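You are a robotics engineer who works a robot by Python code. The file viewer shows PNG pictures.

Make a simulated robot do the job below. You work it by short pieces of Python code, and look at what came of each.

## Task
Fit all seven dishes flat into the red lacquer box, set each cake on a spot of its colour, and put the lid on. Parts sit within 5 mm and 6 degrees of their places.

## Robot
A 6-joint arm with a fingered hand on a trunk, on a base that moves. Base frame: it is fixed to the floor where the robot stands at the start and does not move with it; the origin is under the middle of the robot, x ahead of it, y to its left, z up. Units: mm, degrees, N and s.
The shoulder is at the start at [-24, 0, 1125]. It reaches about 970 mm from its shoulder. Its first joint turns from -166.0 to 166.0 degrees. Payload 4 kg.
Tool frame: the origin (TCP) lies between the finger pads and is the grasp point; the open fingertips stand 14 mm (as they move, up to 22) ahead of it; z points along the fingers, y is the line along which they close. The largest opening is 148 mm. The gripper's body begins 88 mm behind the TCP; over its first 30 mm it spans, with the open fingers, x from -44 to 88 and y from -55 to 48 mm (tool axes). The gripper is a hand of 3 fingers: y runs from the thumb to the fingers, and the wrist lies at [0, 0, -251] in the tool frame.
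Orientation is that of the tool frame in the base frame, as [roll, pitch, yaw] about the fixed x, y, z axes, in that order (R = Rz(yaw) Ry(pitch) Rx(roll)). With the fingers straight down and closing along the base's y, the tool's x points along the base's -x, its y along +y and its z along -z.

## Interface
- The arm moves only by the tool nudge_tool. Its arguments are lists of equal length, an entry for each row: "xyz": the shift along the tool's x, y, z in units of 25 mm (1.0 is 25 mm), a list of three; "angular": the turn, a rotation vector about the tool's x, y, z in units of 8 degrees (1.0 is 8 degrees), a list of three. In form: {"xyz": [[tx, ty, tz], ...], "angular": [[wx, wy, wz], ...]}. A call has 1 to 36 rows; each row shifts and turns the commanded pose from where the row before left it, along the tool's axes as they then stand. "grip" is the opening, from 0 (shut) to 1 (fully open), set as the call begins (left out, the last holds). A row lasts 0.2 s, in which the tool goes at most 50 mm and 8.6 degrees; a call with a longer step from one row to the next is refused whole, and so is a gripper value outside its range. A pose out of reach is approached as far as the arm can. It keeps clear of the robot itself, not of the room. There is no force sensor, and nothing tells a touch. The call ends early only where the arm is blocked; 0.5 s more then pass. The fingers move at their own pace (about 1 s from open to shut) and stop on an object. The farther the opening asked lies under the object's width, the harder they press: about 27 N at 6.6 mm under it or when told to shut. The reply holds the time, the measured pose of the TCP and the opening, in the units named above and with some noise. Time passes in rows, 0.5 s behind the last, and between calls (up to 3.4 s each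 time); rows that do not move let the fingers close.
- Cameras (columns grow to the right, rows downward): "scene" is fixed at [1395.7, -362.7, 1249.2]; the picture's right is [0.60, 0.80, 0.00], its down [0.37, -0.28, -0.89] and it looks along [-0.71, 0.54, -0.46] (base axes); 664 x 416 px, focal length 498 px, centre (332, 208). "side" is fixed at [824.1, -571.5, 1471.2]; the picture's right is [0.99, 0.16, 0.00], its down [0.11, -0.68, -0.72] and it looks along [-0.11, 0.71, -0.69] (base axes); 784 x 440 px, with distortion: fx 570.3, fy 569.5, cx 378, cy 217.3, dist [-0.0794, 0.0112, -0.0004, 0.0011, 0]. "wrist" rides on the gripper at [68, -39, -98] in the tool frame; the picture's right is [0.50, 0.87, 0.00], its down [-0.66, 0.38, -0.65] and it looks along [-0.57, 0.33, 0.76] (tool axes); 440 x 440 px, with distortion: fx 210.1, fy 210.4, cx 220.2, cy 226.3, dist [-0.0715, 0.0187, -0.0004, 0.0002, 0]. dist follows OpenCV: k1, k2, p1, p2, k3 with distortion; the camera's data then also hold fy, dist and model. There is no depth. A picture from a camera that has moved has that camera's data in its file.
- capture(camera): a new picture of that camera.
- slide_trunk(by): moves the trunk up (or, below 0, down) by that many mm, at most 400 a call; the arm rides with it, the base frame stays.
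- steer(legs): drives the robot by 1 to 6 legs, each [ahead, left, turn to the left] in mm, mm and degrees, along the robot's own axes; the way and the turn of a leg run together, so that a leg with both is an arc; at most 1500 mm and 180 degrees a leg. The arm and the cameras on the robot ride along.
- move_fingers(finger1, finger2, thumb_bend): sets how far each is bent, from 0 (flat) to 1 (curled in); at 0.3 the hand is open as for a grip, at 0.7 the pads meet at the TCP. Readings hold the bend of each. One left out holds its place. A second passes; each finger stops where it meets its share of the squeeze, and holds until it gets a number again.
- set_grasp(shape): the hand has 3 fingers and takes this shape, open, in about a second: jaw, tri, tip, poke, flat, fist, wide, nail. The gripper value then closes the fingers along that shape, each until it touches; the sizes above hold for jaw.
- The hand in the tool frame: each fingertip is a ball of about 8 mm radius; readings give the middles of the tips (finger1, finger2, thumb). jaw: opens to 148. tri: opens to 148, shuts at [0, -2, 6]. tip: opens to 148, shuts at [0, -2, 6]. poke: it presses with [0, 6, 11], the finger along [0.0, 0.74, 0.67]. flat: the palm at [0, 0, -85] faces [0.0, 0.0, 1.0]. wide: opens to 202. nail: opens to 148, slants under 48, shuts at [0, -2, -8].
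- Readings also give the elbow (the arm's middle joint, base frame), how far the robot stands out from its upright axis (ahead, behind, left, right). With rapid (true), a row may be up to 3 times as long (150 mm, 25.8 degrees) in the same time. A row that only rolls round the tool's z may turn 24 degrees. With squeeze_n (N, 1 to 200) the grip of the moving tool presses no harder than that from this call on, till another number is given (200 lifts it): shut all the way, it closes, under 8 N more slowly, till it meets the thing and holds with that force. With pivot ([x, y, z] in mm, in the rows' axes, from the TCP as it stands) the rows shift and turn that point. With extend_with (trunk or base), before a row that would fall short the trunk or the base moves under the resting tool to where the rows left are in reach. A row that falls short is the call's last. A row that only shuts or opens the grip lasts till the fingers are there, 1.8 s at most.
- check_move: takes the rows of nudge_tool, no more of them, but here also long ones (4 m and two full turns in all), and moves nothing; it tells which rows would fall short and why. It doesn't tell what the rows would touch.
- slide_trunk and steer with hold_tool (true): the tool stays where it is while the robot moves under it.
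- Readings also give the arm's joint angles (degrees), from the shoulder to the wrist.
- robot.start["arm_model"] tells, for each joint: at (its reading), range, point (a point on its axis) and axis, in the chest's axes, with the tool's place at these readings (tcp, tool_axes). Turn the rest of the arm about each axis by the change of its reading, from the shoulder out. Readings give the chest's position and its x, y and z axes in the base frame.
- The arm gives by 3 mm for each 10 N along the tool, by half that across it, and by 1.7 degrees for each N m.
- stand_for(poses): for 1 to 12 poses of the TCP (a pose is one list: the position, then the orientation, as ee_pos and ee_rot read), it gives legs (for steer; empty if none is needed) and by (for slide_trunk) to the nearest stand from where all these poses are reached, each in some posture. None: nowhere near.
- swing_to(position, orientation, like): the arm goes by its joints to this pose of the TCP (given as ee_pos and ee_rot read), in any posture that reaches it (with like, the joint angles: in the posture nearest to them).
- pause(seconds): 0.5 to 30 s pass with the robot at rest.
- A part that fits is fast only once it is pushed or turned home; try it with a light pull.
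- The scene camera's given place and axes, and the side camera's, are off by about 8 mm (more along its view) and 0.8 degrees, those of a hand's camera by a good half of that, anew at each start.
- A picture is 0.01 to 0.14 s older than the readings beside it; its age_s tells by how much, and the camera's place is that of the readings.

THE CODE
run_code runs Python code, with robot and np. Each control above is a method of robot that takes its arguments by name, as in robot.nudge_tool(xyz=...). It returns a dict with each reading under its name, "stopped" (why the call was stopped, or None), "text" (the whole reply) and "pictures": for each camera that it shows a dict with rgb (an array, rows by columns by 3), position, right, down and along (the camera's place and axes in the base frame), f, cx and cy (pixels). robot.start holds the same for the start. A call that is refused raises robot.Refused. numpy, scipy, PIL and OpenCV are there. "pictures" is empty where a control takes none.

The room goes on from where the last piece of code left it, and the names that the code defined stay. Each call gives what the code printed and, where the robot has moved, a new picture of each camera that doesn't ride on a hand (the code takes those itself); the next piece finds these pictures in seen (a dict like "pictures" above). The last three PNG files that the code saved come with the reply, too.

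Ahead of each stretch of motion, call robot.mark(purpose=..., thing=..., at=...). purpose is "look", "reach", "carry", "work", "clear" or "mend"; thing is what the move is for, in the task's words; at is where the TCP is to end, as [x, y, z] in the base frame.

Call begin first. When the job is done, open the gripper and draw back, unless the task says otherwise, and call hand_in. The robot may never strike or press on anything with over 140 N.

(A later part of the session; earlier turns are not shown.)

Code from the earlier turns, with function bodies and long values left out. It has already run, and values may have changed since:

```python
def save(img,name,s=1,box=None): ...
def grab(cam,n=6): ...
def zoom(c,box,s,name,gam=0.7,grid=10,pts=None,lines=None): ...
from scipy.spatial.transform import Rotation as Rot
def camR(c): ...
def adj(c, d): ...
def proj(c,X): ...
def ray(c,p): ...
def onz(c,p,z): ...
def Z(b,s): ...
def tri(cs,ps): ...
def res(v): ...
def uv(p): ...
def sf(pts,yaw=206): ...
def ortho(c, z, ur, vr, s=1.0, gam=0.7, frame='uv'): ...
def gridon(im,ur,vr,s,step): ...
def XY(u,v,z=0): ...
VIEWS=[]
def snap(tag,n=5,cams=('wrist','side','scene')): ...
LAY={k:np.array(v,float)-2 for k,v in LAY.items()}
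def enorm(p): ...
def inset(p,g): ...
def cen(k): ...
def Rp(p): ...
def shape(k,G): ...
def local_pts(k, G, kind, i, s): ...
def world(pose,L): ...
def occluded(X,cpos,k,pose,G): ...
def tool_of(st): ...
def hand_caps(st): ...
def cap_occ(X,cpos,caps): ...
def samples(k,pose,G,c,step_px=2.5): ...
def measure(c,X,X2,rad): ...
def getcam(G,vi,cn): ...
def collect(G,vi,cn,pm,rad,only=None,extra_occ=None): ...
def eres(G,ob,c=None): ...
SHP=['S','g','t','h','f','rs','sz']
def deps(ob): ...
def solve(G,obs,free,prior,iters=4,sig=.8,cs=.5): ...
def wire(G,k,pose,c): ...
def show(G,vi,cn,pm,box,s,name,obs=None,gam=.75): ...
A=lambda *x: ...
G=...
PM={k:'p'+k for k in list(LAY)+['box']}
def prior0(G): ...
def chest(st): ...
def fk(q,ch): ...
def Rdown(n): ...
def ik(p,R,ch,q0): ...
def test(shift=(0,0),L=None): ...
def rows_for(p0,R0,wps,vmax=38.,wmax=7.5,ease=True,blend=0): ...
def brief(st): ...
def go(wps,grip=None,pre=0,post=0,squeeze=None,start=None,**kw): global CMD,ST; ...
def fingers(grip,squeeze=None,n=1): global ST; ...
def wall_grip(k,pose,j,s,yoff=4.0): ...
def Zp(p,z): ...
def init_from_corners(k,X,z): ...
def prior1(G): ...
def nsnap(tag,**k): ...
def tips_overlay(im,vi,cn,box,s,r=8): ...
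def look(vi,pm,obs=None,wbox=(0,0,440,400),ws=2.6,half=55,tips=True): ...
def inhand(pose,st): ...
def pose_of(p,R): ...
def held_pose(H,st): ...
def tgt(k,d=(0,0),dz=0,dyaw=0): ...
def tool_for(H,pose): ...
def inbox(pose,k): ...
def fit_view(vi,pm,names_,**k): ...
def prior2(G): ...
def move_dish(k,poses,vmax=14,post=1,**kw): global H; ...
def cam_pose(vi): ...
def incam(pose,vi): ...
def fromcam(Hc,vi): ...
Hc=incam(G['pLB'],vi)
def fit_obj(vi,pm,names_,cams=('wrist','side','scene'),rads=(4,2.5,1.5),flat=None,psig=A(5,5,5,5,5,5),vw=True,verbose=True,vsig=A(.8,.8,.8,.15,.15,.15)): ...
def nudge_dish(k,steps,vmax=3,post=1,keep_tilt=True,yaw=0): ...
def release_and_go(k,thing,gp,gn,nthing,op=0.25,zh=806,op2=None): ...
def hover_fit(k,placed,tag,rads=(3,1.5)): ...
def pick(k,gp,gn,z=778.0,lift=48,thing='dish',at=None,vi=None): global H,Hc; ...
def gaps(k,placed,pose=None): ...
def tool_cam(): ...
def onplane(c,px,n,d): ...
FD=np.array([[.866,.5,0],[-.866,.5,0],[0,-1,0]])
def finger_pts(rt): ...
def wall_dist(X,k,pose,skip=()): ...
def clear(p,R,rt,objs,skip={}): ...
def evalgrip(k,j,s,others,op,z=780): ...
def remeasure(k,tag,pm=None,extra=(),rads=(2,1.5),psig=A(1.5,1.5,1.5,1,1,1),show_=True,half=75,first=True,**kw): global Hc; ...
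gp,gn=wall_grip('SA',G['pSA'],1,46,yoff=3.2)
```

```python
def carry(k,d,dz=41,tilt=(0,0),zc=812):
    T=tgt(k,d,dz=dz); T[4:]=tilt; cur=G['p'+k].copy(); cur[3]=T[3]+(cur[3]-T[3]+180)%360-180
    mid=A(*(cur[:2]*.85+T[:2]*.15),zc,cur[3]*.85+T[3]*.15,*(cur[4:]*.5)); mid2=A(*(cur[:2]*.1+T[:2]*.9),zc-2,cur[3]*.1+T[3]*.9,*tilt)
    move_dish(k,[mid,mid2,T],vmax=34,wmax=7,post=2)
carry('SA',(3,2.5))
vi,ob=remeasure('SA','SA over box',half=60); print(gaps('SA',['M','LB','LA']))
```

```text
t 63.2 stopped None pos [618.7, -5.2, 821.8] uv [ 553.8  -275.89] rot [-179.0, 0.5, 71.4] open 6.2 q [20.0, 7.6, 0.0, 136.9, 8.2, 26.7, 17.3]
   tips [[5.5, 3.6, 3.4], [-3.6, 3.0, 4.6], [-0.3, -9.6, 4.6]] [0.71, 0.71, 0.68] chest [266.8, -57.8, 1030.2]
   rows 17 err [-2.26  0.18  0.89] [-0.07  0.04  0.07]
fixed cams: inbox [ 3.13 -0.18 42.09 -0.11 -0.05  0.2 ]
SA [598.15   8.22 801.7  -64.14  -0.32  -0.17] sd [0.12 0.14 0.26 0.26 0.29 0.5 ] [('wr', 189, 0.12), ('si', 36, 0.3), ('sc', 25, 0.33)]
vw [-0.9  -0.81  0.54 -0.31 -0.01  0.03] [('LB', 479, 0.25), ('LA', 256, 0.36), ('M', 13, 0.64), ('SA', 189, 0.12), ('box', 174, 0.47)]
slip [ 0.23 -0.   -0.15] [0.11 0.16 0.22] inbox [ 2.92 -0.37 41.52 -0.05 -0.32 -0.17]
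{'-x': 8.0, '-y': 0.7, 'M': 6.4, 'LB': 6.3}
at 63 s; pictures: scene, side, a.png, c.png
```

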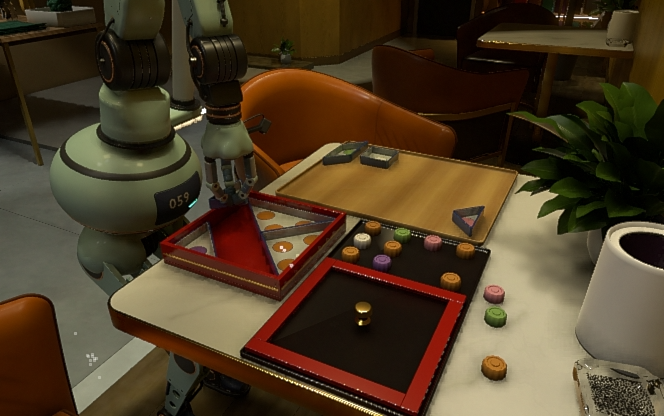

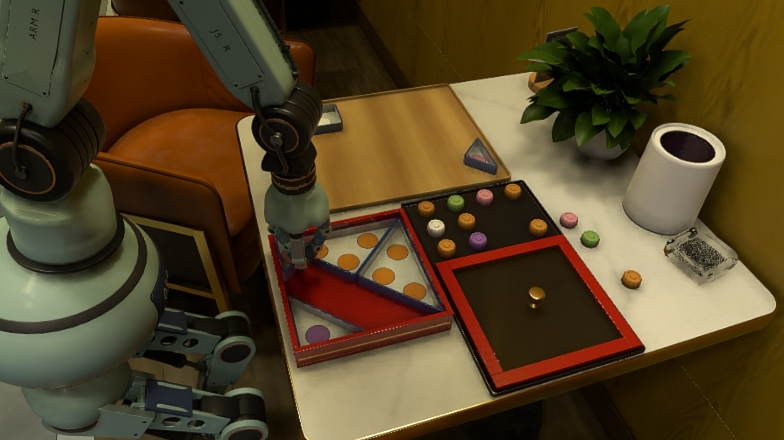

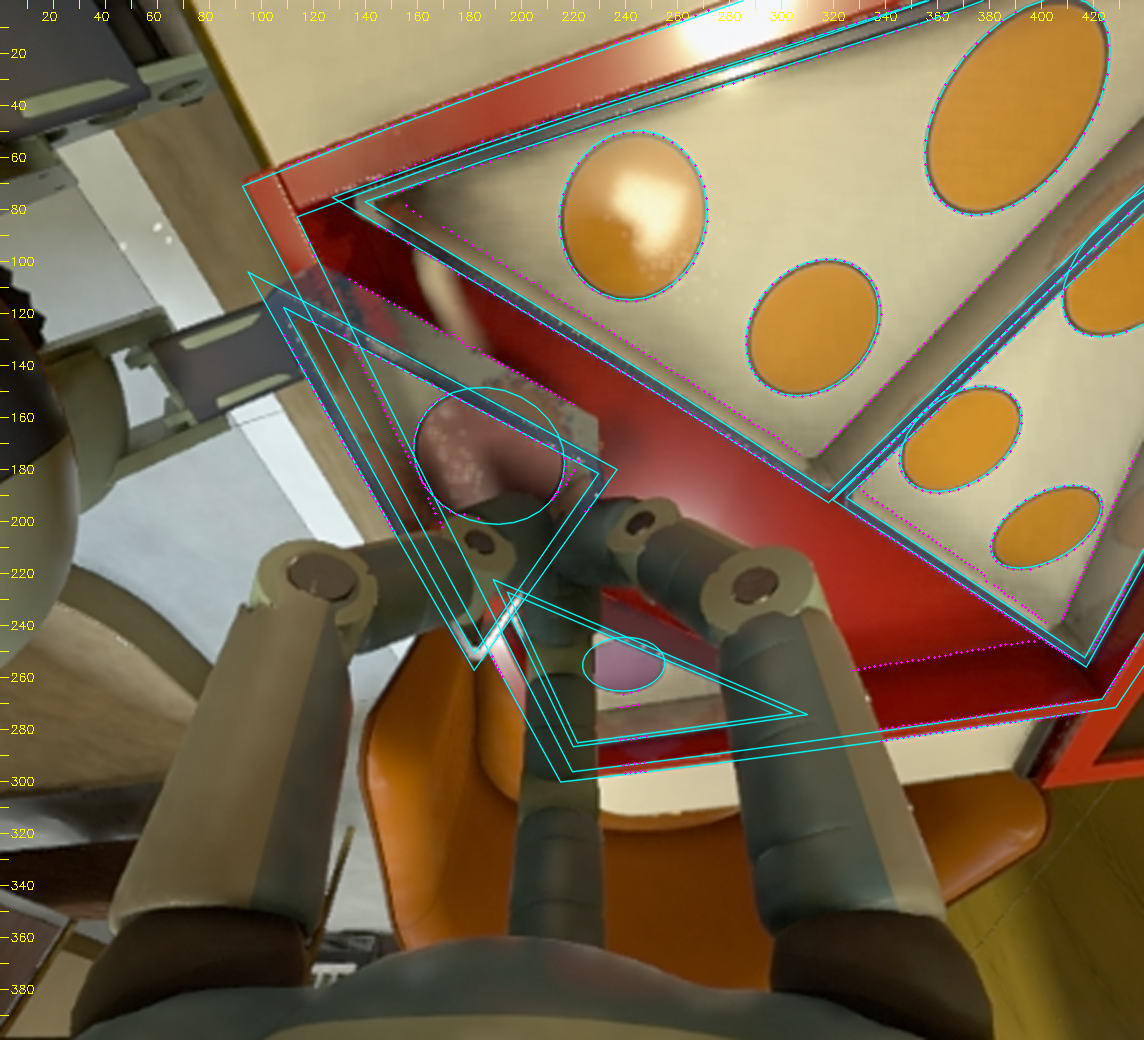

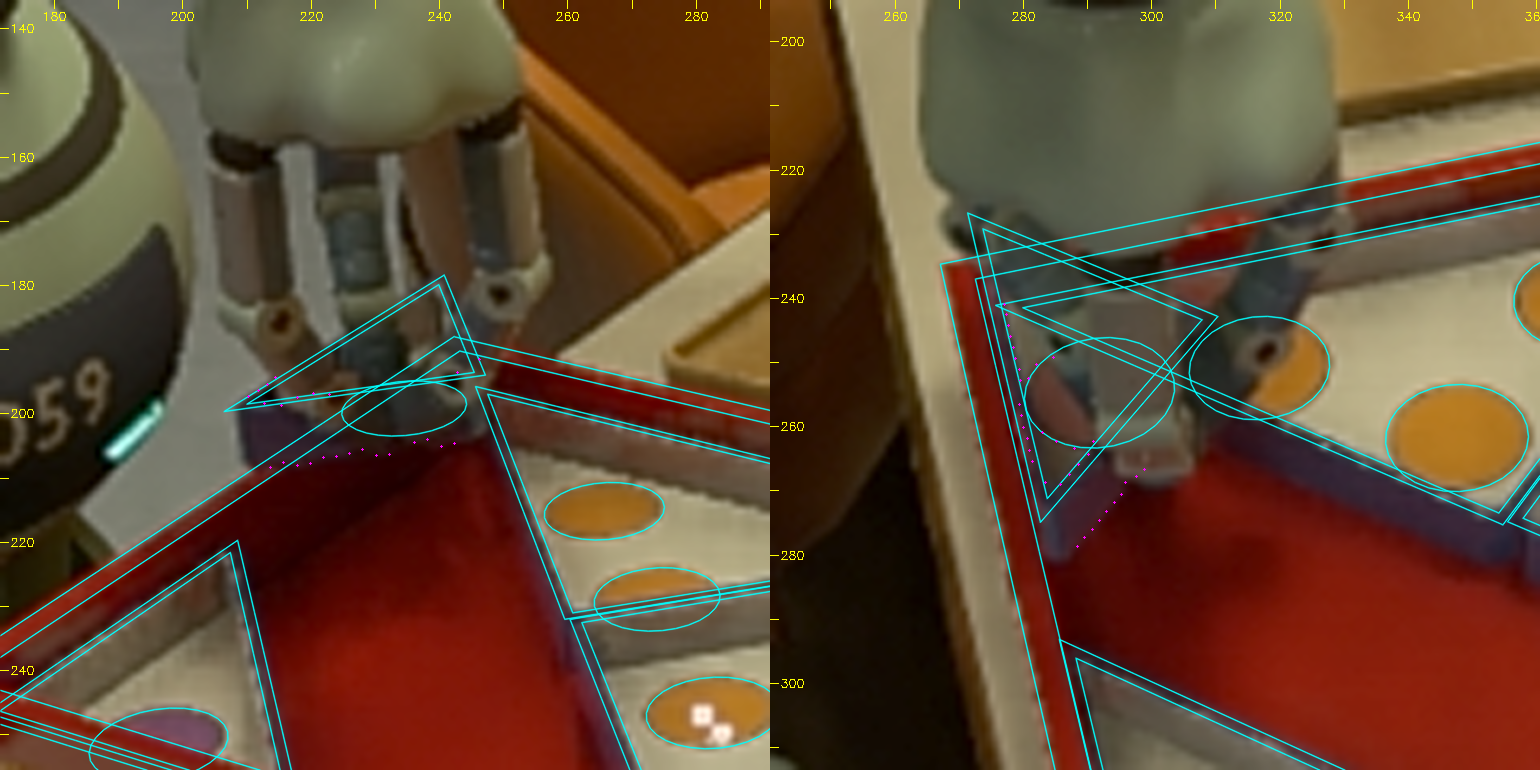

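```python
nudge_dish('SA',[(3,2.6,38),(3,2.4,28),(2,1.5,14),(0.5,0.8,3)],vmax=7)
vi,ob=remeasure('SA','SA low',half=60,extra=['LB','LA'],flat={'LB':G['pLB'][2],'LA':G['pLA'][2]}); print(gaps('SA',['M','LB','LA']))
```

```text
t 65.1 stopped None pos [621.2, -3.1, 782.7] uv [ 556.97 -275.1 ] rot [-179.0, 0.6, 71.4] open 6.2 q [18.9, 14.2, 0.0, 137.1, 9.9, 20.0, 16.4]
   tips [[5.5, 3.6, 3.4], [-3.6, 3.0, 4.6], [-0.3, -9.6, 4.6]] [0.71, 0.71, 0.68] chest [266.8, -57.9, 1030.2]
   rows 8 err [ 2.49 -0.61 -0.58] [-0.09  0.03 -0.05]
fixed cams: inbox [-0.32  3.37  2.06  0.1  -0.08  0.02]
SA [599.5   13.17 762.56 -64.07   0.31   0.23] sd [0.12 0.24 0.29 0.31 0.4  0.49] [('wr', 151, 0.18), ('si', 37, 0.29), ('sc', 23, 0.29)]
LB [672.3   60.51 760.19 -64.71  -0.     0.01] sd [0.09 0.06 0.03 0.06 0.03 0.03] [('wr', 455, 0.31), ('si', 147, 0.2), ('sc', 131, 0.25)]
LA [757.89  31.41 760.2  -64.26  -0.    -0.02] sd [0.11 0.1  0.03 0.09 0.03 0.03] [('wr', 206, 0.35), ('si', 225, 0.13), ('sc', 150, 0.3)]
vw [-0.9  -1.07 -0.58 -0.2  -0.01  0.16] [('LB', 455, 0.31), ('LA', 206, 0.35), ('M', 34, 0.47), ('SA', 151, 0.18), ('box', 248, 0.34)]
slip [ 0.   -0.38  0.06] [ 0.71 -0.19 -0.37] inbox [-0.95  3.    2.37  0.03  0.31  0.23]
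LB inbox [-2.25  1.65  0.   -0.62 -0.    0.01]
LA inbox [-3.35  1.26  0.02 -0.16 -0.   -0.02]
{'-x': 4.2, '-y': 4.1, 'M': 11.3, 'LB': 1.9}
at 65 s; pictures: scene, side, a.png, c.png
```

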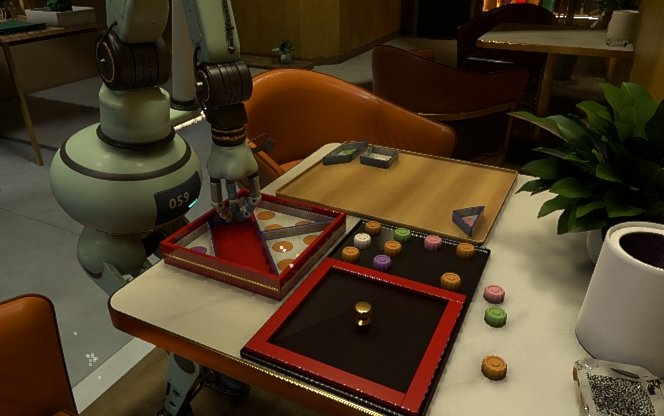

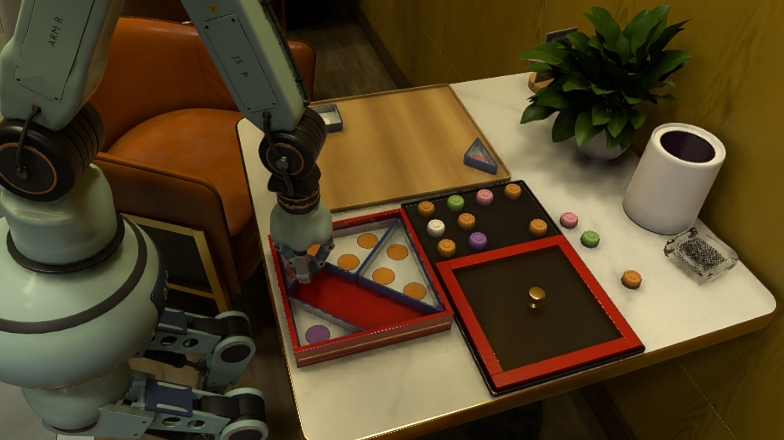

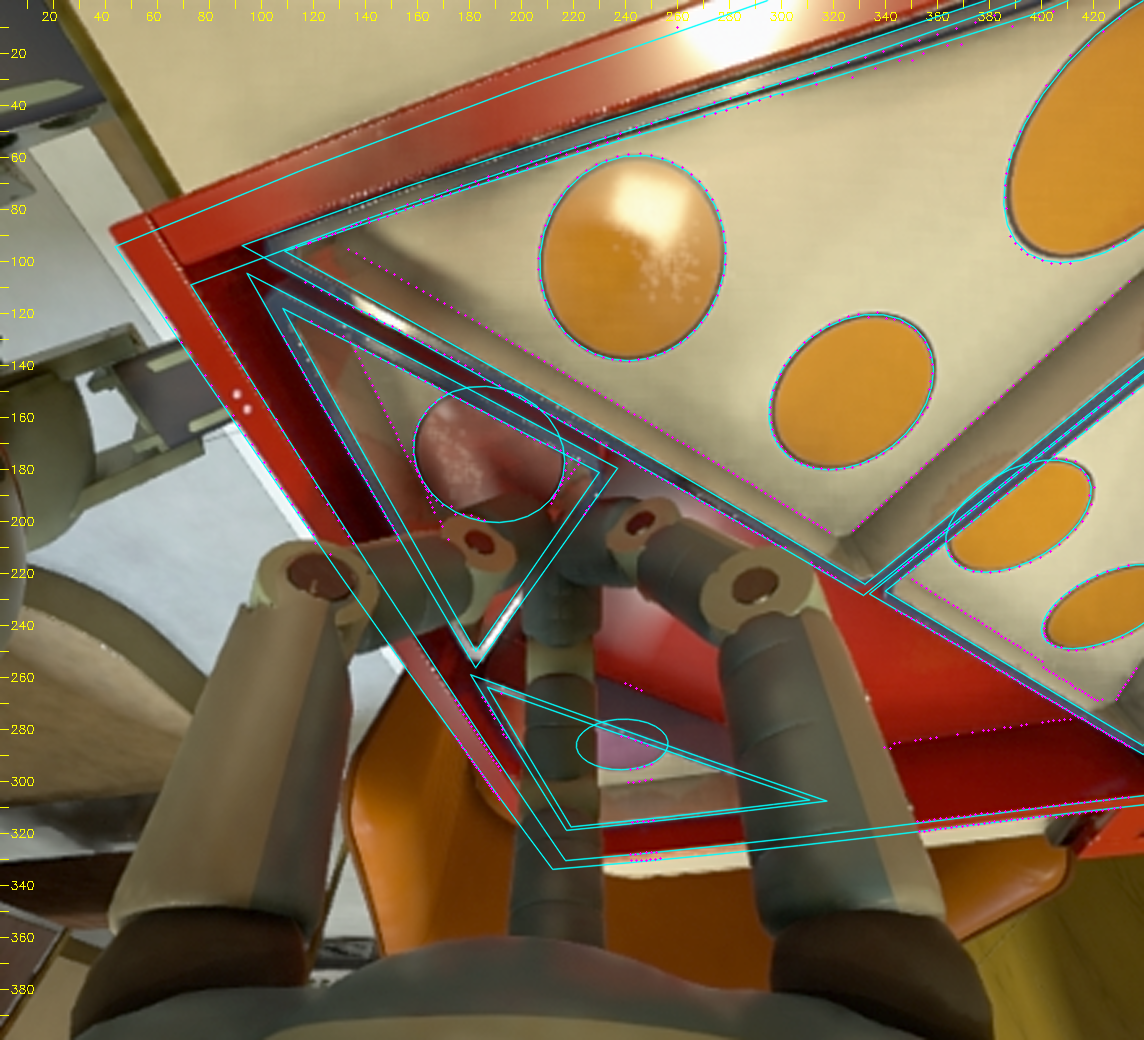

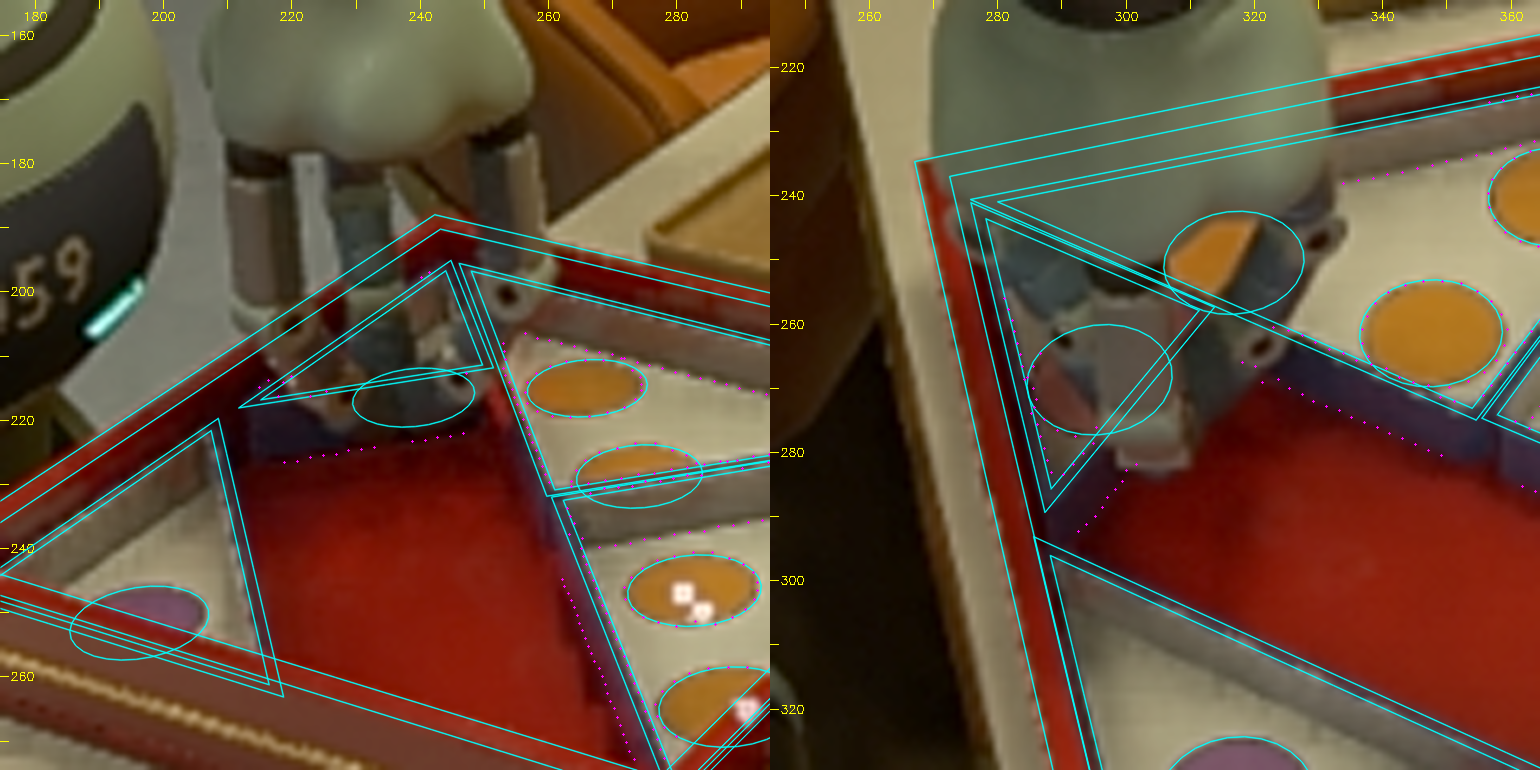

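```python
for i,v in enumerate(VIEWS): print(i,v['tag'],G['vw%d'%i])
keep={k:v.copy() for k,v in G.items()}
G['pLB']=tgt('LB',(-1.2,1.5)); G['pLA']=tgt('LA',(-2.8,1.2))
def refit_cam(vi,pm,held,Hc,rads=(8,5,3,2,1.5),vsig=A(3,3,3,.6,.6,.6),use=None):
    for rad in rads:
        if held: G[pm[held]]=fromcam(Hc,vi)
        ob=[o for o in collect(G,vi,'wrist',pm,rad) if o['k']!=held and (use is None or o['k'] in use)]
        if rad>4:
            for o in ob: o['w']=o['w']*np.where(o['K']==4,1,.1)
        solve(G,ob,['vw%d'%vi],lambda G:G['vw%d'%vi]/vsig,3,cs=max(.5,rad/3))
    if held: G[pm[held]]=fromcam(Hc,vi)
    print('vw',G['vw%d'%vi],[(o['k'],len(o['m']),round(float(np.median(np.abs(eres(G,o)))),2)) for o in ob]); return ob
ob=refit_cam(vi,PM,'SA',Hc); print(inbox(G['pSA'],'SA'))
show(G,vi,'wrist',PM,(0,0,440,400),3,'a.png',ob);
```

```text
0 start [ 0.02 -0.01 -0.35 -0.03  0.01 -0.04]
1 stand1 [ 0.26 -0.21  0.24  0.    0.09  0.02]
2 low [-0.32  0.35  0.16  0.04  0.   -0.02]
3 M hover [-0.15 -0.15  0.43  0.08  0.06  0.02]
4 M hover2 [ 0.62  0.01  0.04 -0.01 -0.04 -0.01]
5 M grip [-0.08  0.22  0.4  -0.04 -0.08 -0.01]
6 M lifted [-0.32 -0.49 -0.92 -0.07 -0.03  0.01]
7 M over box [ 0.07  0.26 -0.07 -0.02 -0.04  0.06]
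8 M low [ 0.17  0.56 -0.31  0.03 -0.06  0.07]
9 M set [-0.85 -0.59  0.02  0.04 -0.13  0.03]
10 LB hover [-0.07  0.24  0.01  0.04  0.01  0.01]
11 LB lifted [-0.4   0.17  0.13  0.01  0.   -0.04]
12 LB over box [-1.86 -0.12  2.17 -0.3  -0.04 -0.14]
13 LB rim [-0.76  1.03  1.17 -0.19  0.02 -0.01]
14 LB low [-0.61 -0.39  1.4  -0.32 -0.01  0.06]
15 LB set [-0.55  0.43  1.49 -0.14 -0.09  0.  ]
16 LA hover [ 0.36  0.42  1.38 -0.03 -0.23  0.04]
17 LA grip [ 0.04  1.49  0.63  0.1  -0.07 -0.08]
18 LA lifted [ 0.14  0.94  1.23 -0.06 -0.08 -0.01]
19 LA over box [-0.65  0.1   0.59  0.01 -0.04  0.07]
20 LA mid [-0.9   0.91  0.89  0.02  0.15 -0.04]
21 LA low [-0.39  0.6  -0.02  0.09  0.21 -0.01]
22 LA set [-0.96 -0.68 -0.07 -0.41  0.06  0.24]
23 SA hover [-0.41 -0.14  0.36  0.03  0.12 -0.  ]
24 SA grip [-1.13  0.21  0.55  0.03  0.05 -0.05]
25 SA lifted [-0.64  1.07 -0.44  0.16  0.05 -0.09]
26 SA over box [-0.9  -0.81  0.54 -0.31 -0.01  0.03]
27 SA low [-0.9  -1.07 -0.58 -0.2  -0.01  0.16]
vw [-0.77  0.09  1.05 -0.19  0.16 -0.08] [('LB', 544, 0.22), ('LA', 205, 0.29), ('M', 35, 0.46), ('box', 254, 0.44)]
[1.12 2.85 1.91 0.32 0.31 0.27]
at 65 s; pictures: a.png
```

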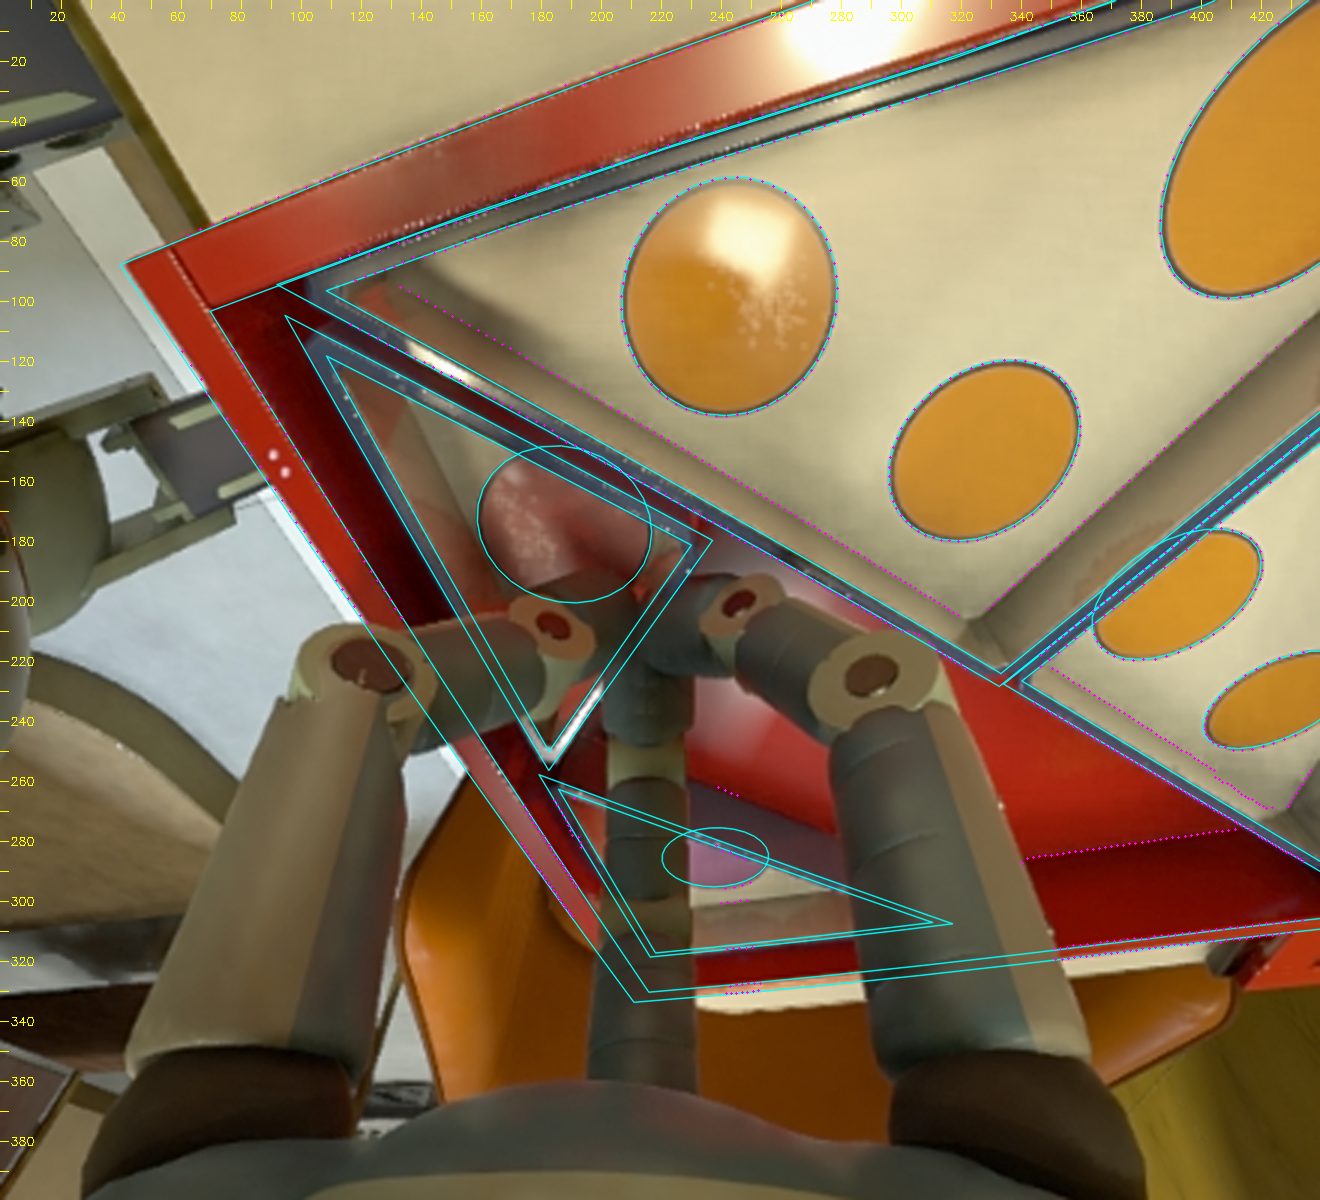

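```python
tray=dict(LB='pLB0',LA='pLA_16',SA='pSA_23',SB='pSB',Q='pQ',P='pP',box='pbox')
G['pSA26']=A(598.15,8.22,801.7,-64.14,-.32,-.17); G['pSA27']=G['pSA'].copy()
G['pLB16']=G['pLB'].copy()
PMS={0:dict(tray,M='pM0'),1:dict(tray,M='pM0'),2:dict(tray,M='pM0'),3:dict(tray,M='pM1'),4:dict(tray,M='pM1'),6:dict(tray,M='pM6'),7:dict(tray,M='pM7'),
 10:dict(tray,M='pM'),16:dict(tray,M='pM',LB='pLB16'),23:dict(tray,M='pM',LB='pLB',LA='pLA'),26:dict(tray,M='pM',LB='pLB',LA='pLA',SA='pSA26'),27:dict(tray,M='pM',LB='pLB',LA='pLA',SA='pSA27')}
refit_cam(26,PMS[26],'SA',Hc)
VL=[(v,'wrist') for v in PMS]+[(v,c) for v in(0,7,10,16,23,26) for c in('side','scene')]
flatT=['pLB0','pLA_16','pSA_23','pSB','pQ','pP','pM0','pM1']; flatB=['pM','pLB16','pLB','pLA']
G['zb']=A(760.2)
def prior3(G):
    r=[G['calside']/A(5,5,8,.5,.5,.5),G['calscene']/A(5,5,8,.5,.5,.5),G['calwrist']/A(3,3,4,.3,.3,.3)]
    for v in PMS: r.append(G['vw%d'%v]/A(.55,.55,.55,.1,.1,.1))
    for n in flatT: p=G[n]; r.append(A(p[2]-G['zt'][0],p[4],p[5])/.02)
    for n in flatB: p=G[n]; r.append(A(p[2]-G['zb'][0],p[4],p[5])/.02)
    for k in LAY: r.append(G['dg'+k]/.1)
    r.append(G['pbox'][4:]/.02); r.append((G['sz']-.3)/.3); r.append((G['zt']-758.2)/1.); r.append((G['zb']-G['pbox'][2]-G['bf'])/.3)
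    for k in('M','SA','SB'): r.append(G['sp'+k]/.4)
    return np.concatenate(r)
free3=SHP+['bo','bi','bh','bf','calside','calscene','calwrist','zt','zb','pbox']+flatT+flatB+['pM6','pM7','pSA26','pSA27']+[a+k for k in LAY for a in('dg','sp')]+['vw%d'%v for v in PMS]
for rad in(2,1.5):
    OB=sum([collect(G,v,cn,PMS[v],rad if cn=='wrist' else 1.3) for v,cn in VL],[])
    sd=solve(G,OB,free3,prior3,2)
for f in free3: print(f,G[f],sd[f])
G['bf'][0]=G['zb'][0]-G['pbox'][2]
G['pSA']=G['pSA27'].copy(); Hc=incam(G['pSA'],27)
for k in('M','LB','LA','SA'): print(k,inbox(G['p'+k],k))
print(gaps('SA',['M','LB','LA']),gaps('LA',['LB']),gaps('LB',[]),gaps('M',[]))
```

```text
vw [-0.89 -0.24  0.66 -0.28  0.04 -0.12] [('LB', 427, 0.15), ('LA', 256, 0.31), ('box', 179, 0.39), ('M', 13, 1.0)]
S [220.07] [0.97]
g [0.68] [0.16]
t [3.] [0.03]
h [20.] [0.07]
f [2.16] [0.07]
rs [18.44] [0.02]
sz [0.21] [0.06]
bo [118.44] [0.11]
bi [110.58] [0.1]
bh [40.54] [0.09]
bf [7.39] [0.11]
calside [ 0.37 -4.33  2.82 -0.49  0.16 -0.4 ] [0.85 0.81 1.14 0.02 0.04 0.04]
calscene [-1.58  7.18  9.14 -0.5   0.23  0.34] [0.96 0.92 1.03 0.02 0.05 0.03]
calwrist [ 4.64  0.01 -5.38 -0.54 -0.27  0.24] [0.22 0.64 0.74 0.04 0.05 0.05]
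zt [758.2] [0.93]
zb [760.96] [0.93]
pbox [700.13   0.05 752.22 -64.12  -0.01  -0.01] [0.28 0.26 0.93 0.05 0.02 0.02]
pLB0 [779.34 490.21 758.19  24.43   0.01   0.  ] [0.34 0.34 0.93 0.08 0.02 0.02]
pLA_16 [714.5  339.9  758.21 -65.59   0.    -0.01] [0.24 0.24 0.93 0.06 0.02 0.02]
pSA_23 [617.59 477.11 758.2  -65.46   0.     0.  ] [0.31 0.31 0.93 0.16 0.02 0.02]
pSB [881.09 355.03 758.19  24.57   0.     0.  ] [0.33 0.35 0.93 0.18 0.02 0.02]
pQ [545.19 433.08 758.2   69.48   0.     0.  ] [0.29 0.29 0.93 0.19 0.02 0.02]
pP [471.67 386.02 758.19  24.47   0.01   0.  ] [0.29 0.31 0.93 0.1  0.02 0.02]
pM0 [593.79 212.55 758.19  12.07   0.     0.  ] [0.22 0.22 0.93 0.15 0.02 0.02]
pM1 [616.27 261.63 758.2    2.1    0.     0.  ] [0.22 0.21 0.93 0.1  0.02 0.02]
pM [ 663.53 -104.88  760.95  -64.05   -0.     -0.  ] [0.37 0.33 0.93 0.12 0.02 0.02]
pLB16 [672.95  59.44 760.96 -64.41  -0.     0.  ] [0.28 0.26 0.93 0.15 0.02 0.02]
pLB [672.9   59.59 760.96 -64.32  -0.01   0.  ] [0.24 0.22 0.93 0.07 0.02 0.02]
pLA [758.19  30.92 760.97 -64.23  -0.    -0.  ] [0.28 0.27 0.93 0.08 0.02 0.02]
pM6 [614.33 262.   806.91   1.97   1.2    0.32] [0.26 0.25 0.96 0.14 0.19 0.47]
pM7 [ 664.67 -100.81  799.99  -63.85    0.86   -0.1 ] [0.35 0.32 0.95 0.11 0.32 0.18]
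pSA26 [598.85   7.74 802.12 -63.96  -0.52  -0.49] [0.29 0.29 0.97 0.31 0.33 0.61]
pSA27 [600.77  11.94 763.04 -64.23   0.7    0.39] [0.3  0.46 1.04 0.5  0.67 0.82]
dgLB [0.03] [0.06]
spLB [-20.59  43.89  17.43  -0.09 -20.54 -44.1 ] [0.07 0.08 0.06 0.07 0.06 0.08]
dgLA [0.03] [0.06]
spLA [-44.04  20.54   0.01 -17.43  44.    20.61] [0.12 0.1  0.11 0.1  0.1  0.08]
dgM [0.07] [0.05]
spM [-0.17  0.04] [0.07 0.07]
dgSA [-0.] [0.07]
spSA [-0.02  0.05] [0.13 0.11]
dgSB [-0.06] [0.07]
spSB [0.15 0.24] [0.29 0.29]
dgQ [-0.11] [0.06]
spQ [-1.39 -0.41] [0.22 0.21]
dgP [0.03] [0.06]
spP [  0.09  24.56  -0.17 -25.08] [0.18 0.25 0.17 0.25]
vw0 [ 0.11  0.09 -0.33 -0.05  0.04 -0.06] [0.47 0.43 0.43 0.05 0.06 0.05]
vw1 [ 0.13 -0.15  0.36  0.    0.1   0.01] [0.41 0.4  0.28 0.05 0.05 0.04]
vw2 [-0.46  0.52  0.16  0.05  0.02 -0.03] [0.36 0.34 0.25 0.05 0.05 0.04]
vw3 [-0.37 -0.14  0.27  0.08  0.05  0.03] [0.36 0.3  0.26 0.06 0.06 0.06]
vw4 [ 0.44 -0.04 -0.03 -0.02 -0.05 -0.01] [0.31 0.27 0.24 0.05 0.05 0.04]
vw6 [-0.29 -0.27 -1.02 -0.04 -0.07  0.01] [0.36 0.3  0.25 0.06 0.06 0.04]
vw7 [ 0.39  0.17 -0.33 -0.01 -0.    0.06] [0.36 0.33 0.28 0.06 0.05 0.05]
vw10 [-0.01 -0.07 -0.17  0.03  0.04  0.03] [0.37 0.32 0.29 0.05 0.07 0.06]
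vw16 [-0.03 -0.05  0.83 -0.01 -0.16  0.05] [0.32 0.29 0.24 0.05 0.05 0.04]
vw23 [ 0.08 -0.45 -0.09  0.04  0.13 -0.01] [0.35 0.32 0.27 0.06 0.05 0.05]
vw26 [-0.15  0.07  0.19 -0.08 -0.04 -0.04] [0.33 0.29 0.27 0.05 0.05 0.05]
vw27 [ 0.3   0.32  0.07 -0.05 -0.08 -0.02] [0.32 0.26 0.27 0.05 0.05 0.04]
M [ 0.63 -0.93 -0.    0.07 -0.   -0.  ]
LB [-0.99  1.49 -0.   -0.2  -0.01  0.  ]
LA [-2.43  1.25  0.01 -0.11 -0.   -0.  ]
SA [ 0.95  3.04  2.09 -0.11  0.7   0.39]
{'-x': 5.9, '-y': 4.2, 'M': 9.7, 'LB': 1.8} {'+x': 7.4, '-x': 2.7, '+y': -0.2, 'LB': 0.1} {'-x': -0.1, '+y': 3.4, '-y': 6.7} {'+x': 0.6, '-y': 0.3}
at 65 s; pictures: none, as the robot has not moved
```

```python
def remeasure(k,tag,pm=None,extra=(),rads=(2,1.5),psig=A(1.5,1.5,1.5,1,1,1),show_=True,half=75,**kw):
    global Hc
    pm=pm or PM; vi=nsnap(tag)
    refit_cam(vi,pm,k,Hc,rads=(7,4,2.5,1.5),vsig=A(1.5,1.5,1.5,.25,.25,.25))
    ob=fit_obj(vi,pm,[k]+list(extra),rads=rads,psig=psig,vsig=A(1.2,1.2,1.2,.15,.15,.15),**kw); Hn=incam(G['p'+k],vi)
    print('slip',Hn[0]-Hc[0],np.degrees(Rot.from_matrix(Hn[1]@Hc[1].T).as_rotvec()),'inbox',inbox(G['p'+k],k)); Hc=Hn
    for e in extra:
        if e in LAY: print(e,'inbox',inbox(G['p'+e],e))
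    if show_: look(vi,pm,ob,wbox=(0,0,440,400),ws=2.6,half=half,tips=False)
    return vi,ob
nudge_dish('SA',[(-2.2,-1.2,1.2),(-2.2,-1.2,0.2)])
vi,ob=remeasure('SA','SA set',half=60); print(gaps('SA',['M','LB','LA']))
```

```text
t 66.2 stopped None pos [616.2, -2.3, 781.2] uv [ 552.83 -272.19] rot [-179.0, 0.6, 71.4] open 6.1 q [18.6, 14.1, 0.0, 138.1, 10.3, 19.0, 16.3]
   tips [[5.5, 3.6, 3.4], [-3.6, 3.0, 4.6], [-0.3, -9.6, 4.6]] [0.71, 0.71, 0.68] chest [267.0, -57.8, 1030.3]
   rows 5 err [ 0.16 -0.22  0.39] [-0.    0.   -0.11]
vw [-0.87 -0.9   0.64 -0.07 -0.06 -0.  ] [('LB', 464, 0.1), ('LA', 186, 0.14), ('M', 27, 0.2), ('box', 301, 0.31)]
SA [595.57  12.74 761.14 -64.29   0.52   0.55] sd [0.11 0.25 0.3  0.33 0.43 0.52] [('wr', 150, 0.17), ('si', 32, 0.18), ('sc', 23, 0.21)]
vw [-0.87 -0.89  0.64 -0.06 -0.05 -0.  ] [('LB', 464, 0.09), ('LA', 186, 0.15), ('M', 27, 0.2), ('SA', 150, 0.17), ('box', 296, 0.3)]
slip [ 0.12  0.28 -0.17] [-0.14 -0.19 -0.07] inbox [-2.04 -1.29  0.19 -0.17  0.52  0.55]
{'-x': 2.9, '-y': -0.2, 'M': 11.1, 'LB': 2.8}
at 66 s; pictures: scene, side, a.png, c.png
```

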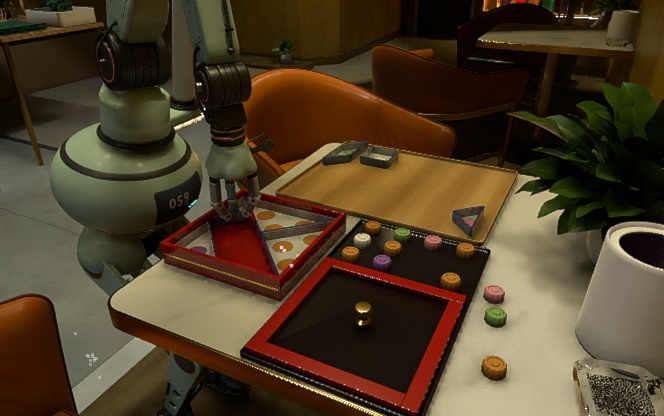

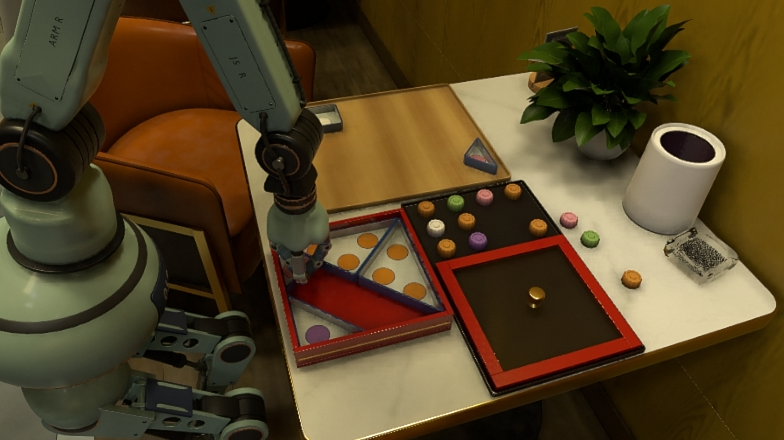

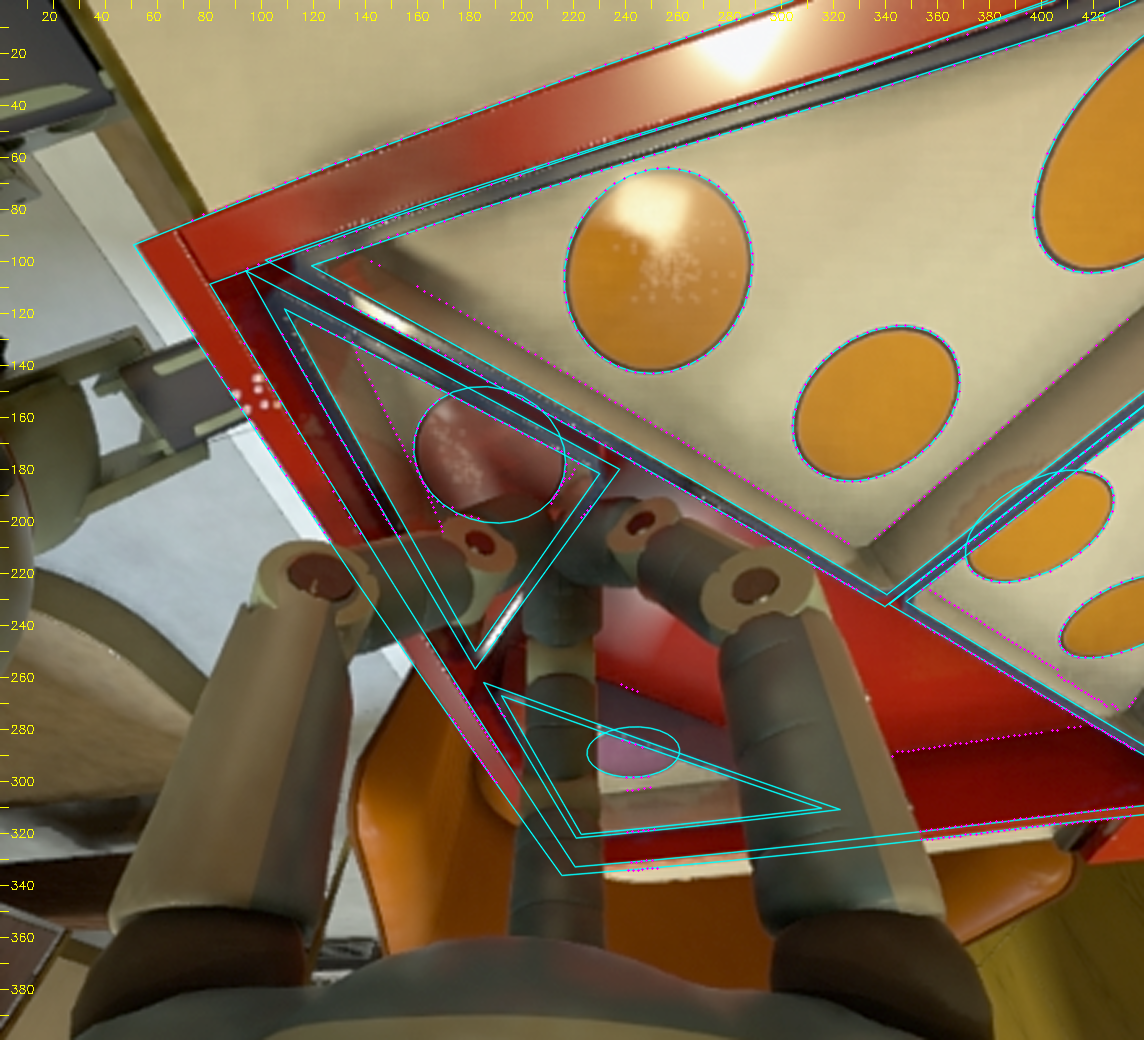

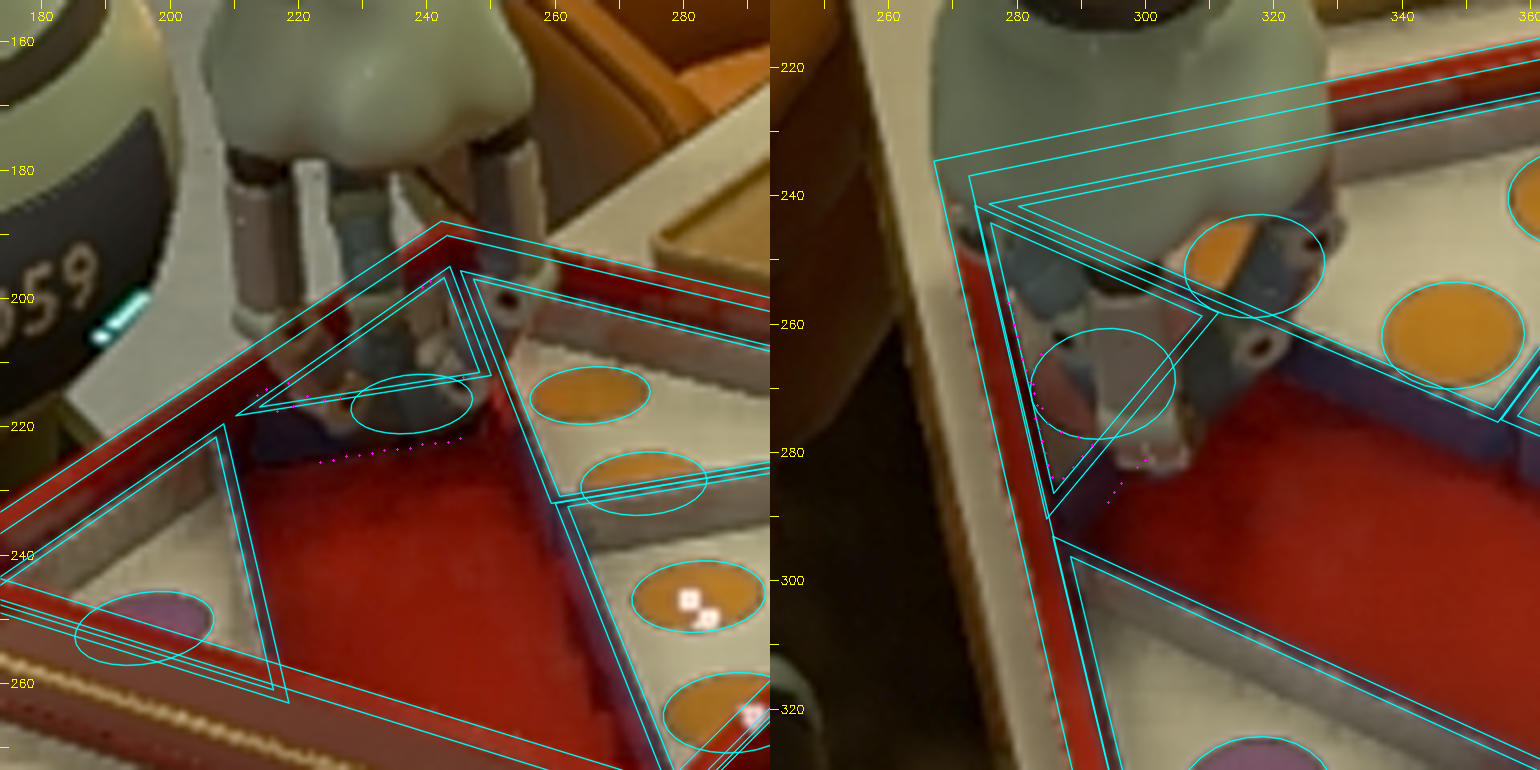

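```python
G['pQ'][3]-=90; G['spQ']=A(-G['spQ'][1],G['spQ'][0])
gp,gn=wall_grip('Q',G['pQ'],2,38.2,yoff=3.2); print(uv(gp),gn)
release_and_go('SA','small triangle dish',gp,gn,'square dish',op=0.125)
vi,ob=hover_fit('Q',['M','LB','LA','SA'],'Q hover')
```

```text
[719.88 149.06] -1.5171035467379568
t 67.2 stopped None pos [615.9, -2.6, 781.3] uv [ 552.43 -272.33] rot [-179.0, 0.5, 71.4] open 18.8 q [18.7, 14.1, 0.0, 138.1, 10.3, 19.0, 16.3]
   tips [[13.4, 7.6, 7.0], [-15.8, 8.8, 6.2], [0.1, -17.1, 6.2]] [0.66, 0.65, 0.65] chest [266.8, -57.9, 1030.2]
t 71.1 stopped None pos [580.0, 450.5, 805.5] uv [718.79 150.65] rot [179.8, 0.2, 114.3] open 18.7 q [-35.1, 36.2, 0.0, 87.5, -8.8, 47.7, 42.1]
   tips [[13.4, 7.6, 7.0], [-15.8, 8.8, 6.2], [0.1, -17.1, 6.2]] [0.65, 0.65, 0.65] chest [266.8, -57.9, 1030.2]
   rows 19 err [-1.69  0.95 -0.5 ] [-0.1  -0.26 -0.18]
Q [545.44 432.91 758.2  -20.71   0.     0.  ] sd [0.09 0.12 0.03 0.15 0.03 0.03] [('wr', 261, 0.15), ('si', 78, 0.14), ('sc', 77, 0.14)]
box [700.18   0.01 752.22 -64.11  -0.02  -0.01] sd [0.09 0.09 0.03 0.05 0.03 0.03] [('wr', 56, 0.39), ('si', 445, 0.1), ('sc', 478, 0.1)]
M [ 663.59 -104.88  760.95  -64.11   -0.     -0.  ] sd [0.24 0.18 0.03 0.22 0.03 0.03] [('wr', 18, 0.29), ('si', 111, 0.15), ('sc', 75, 0.24)]
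LB [672.85  59.44 760.96 -64.38  -0.    -0.  ] sd [0.17 0.14 0.03 0.15 0.03 0.03] [('si', 232, 0.18), ('sc', 171, 0.14)]
LA [758.11  31.05 760.96 -64.23  -0.     0.  ] sd [0.13 0.15 0.03 0.13 0.03 0.03] [('si', 245, 0.13), ('sc', 154, 0.16)]
SA [595.79  12.09 760.95 -64.14   0.    -0.  ] sd [0.24 0.32 0.03 0.48 0.03 0.03] [('wr', 12, 0.11), ('si', 99, 0.31), ('sc', 74, 0.34)]
vw [-0.35 -0.54 -0.3  -0.01  0.    0.03] [('M', 18, 0.29), ('SA', 12, 0.11), ('Q', 261, 0.15), ('P', 207, 0.23), ('box', 56, 0.39)]
M inbox [ 0.59 -0.9  -0.    0.01 -0.   -0.  ]
LB inbox [-0.94  1.36  0.   -0.27 -0.   -0.  ]
LA inbox [-2.63  1.22  0.   -0.12 -0.    0.  ]
SA inbox [-1.43 -1.39 -0.   -0.02  0.   -0.  ]
at 71 s; pictures: scene, side, a.png, c.png
```

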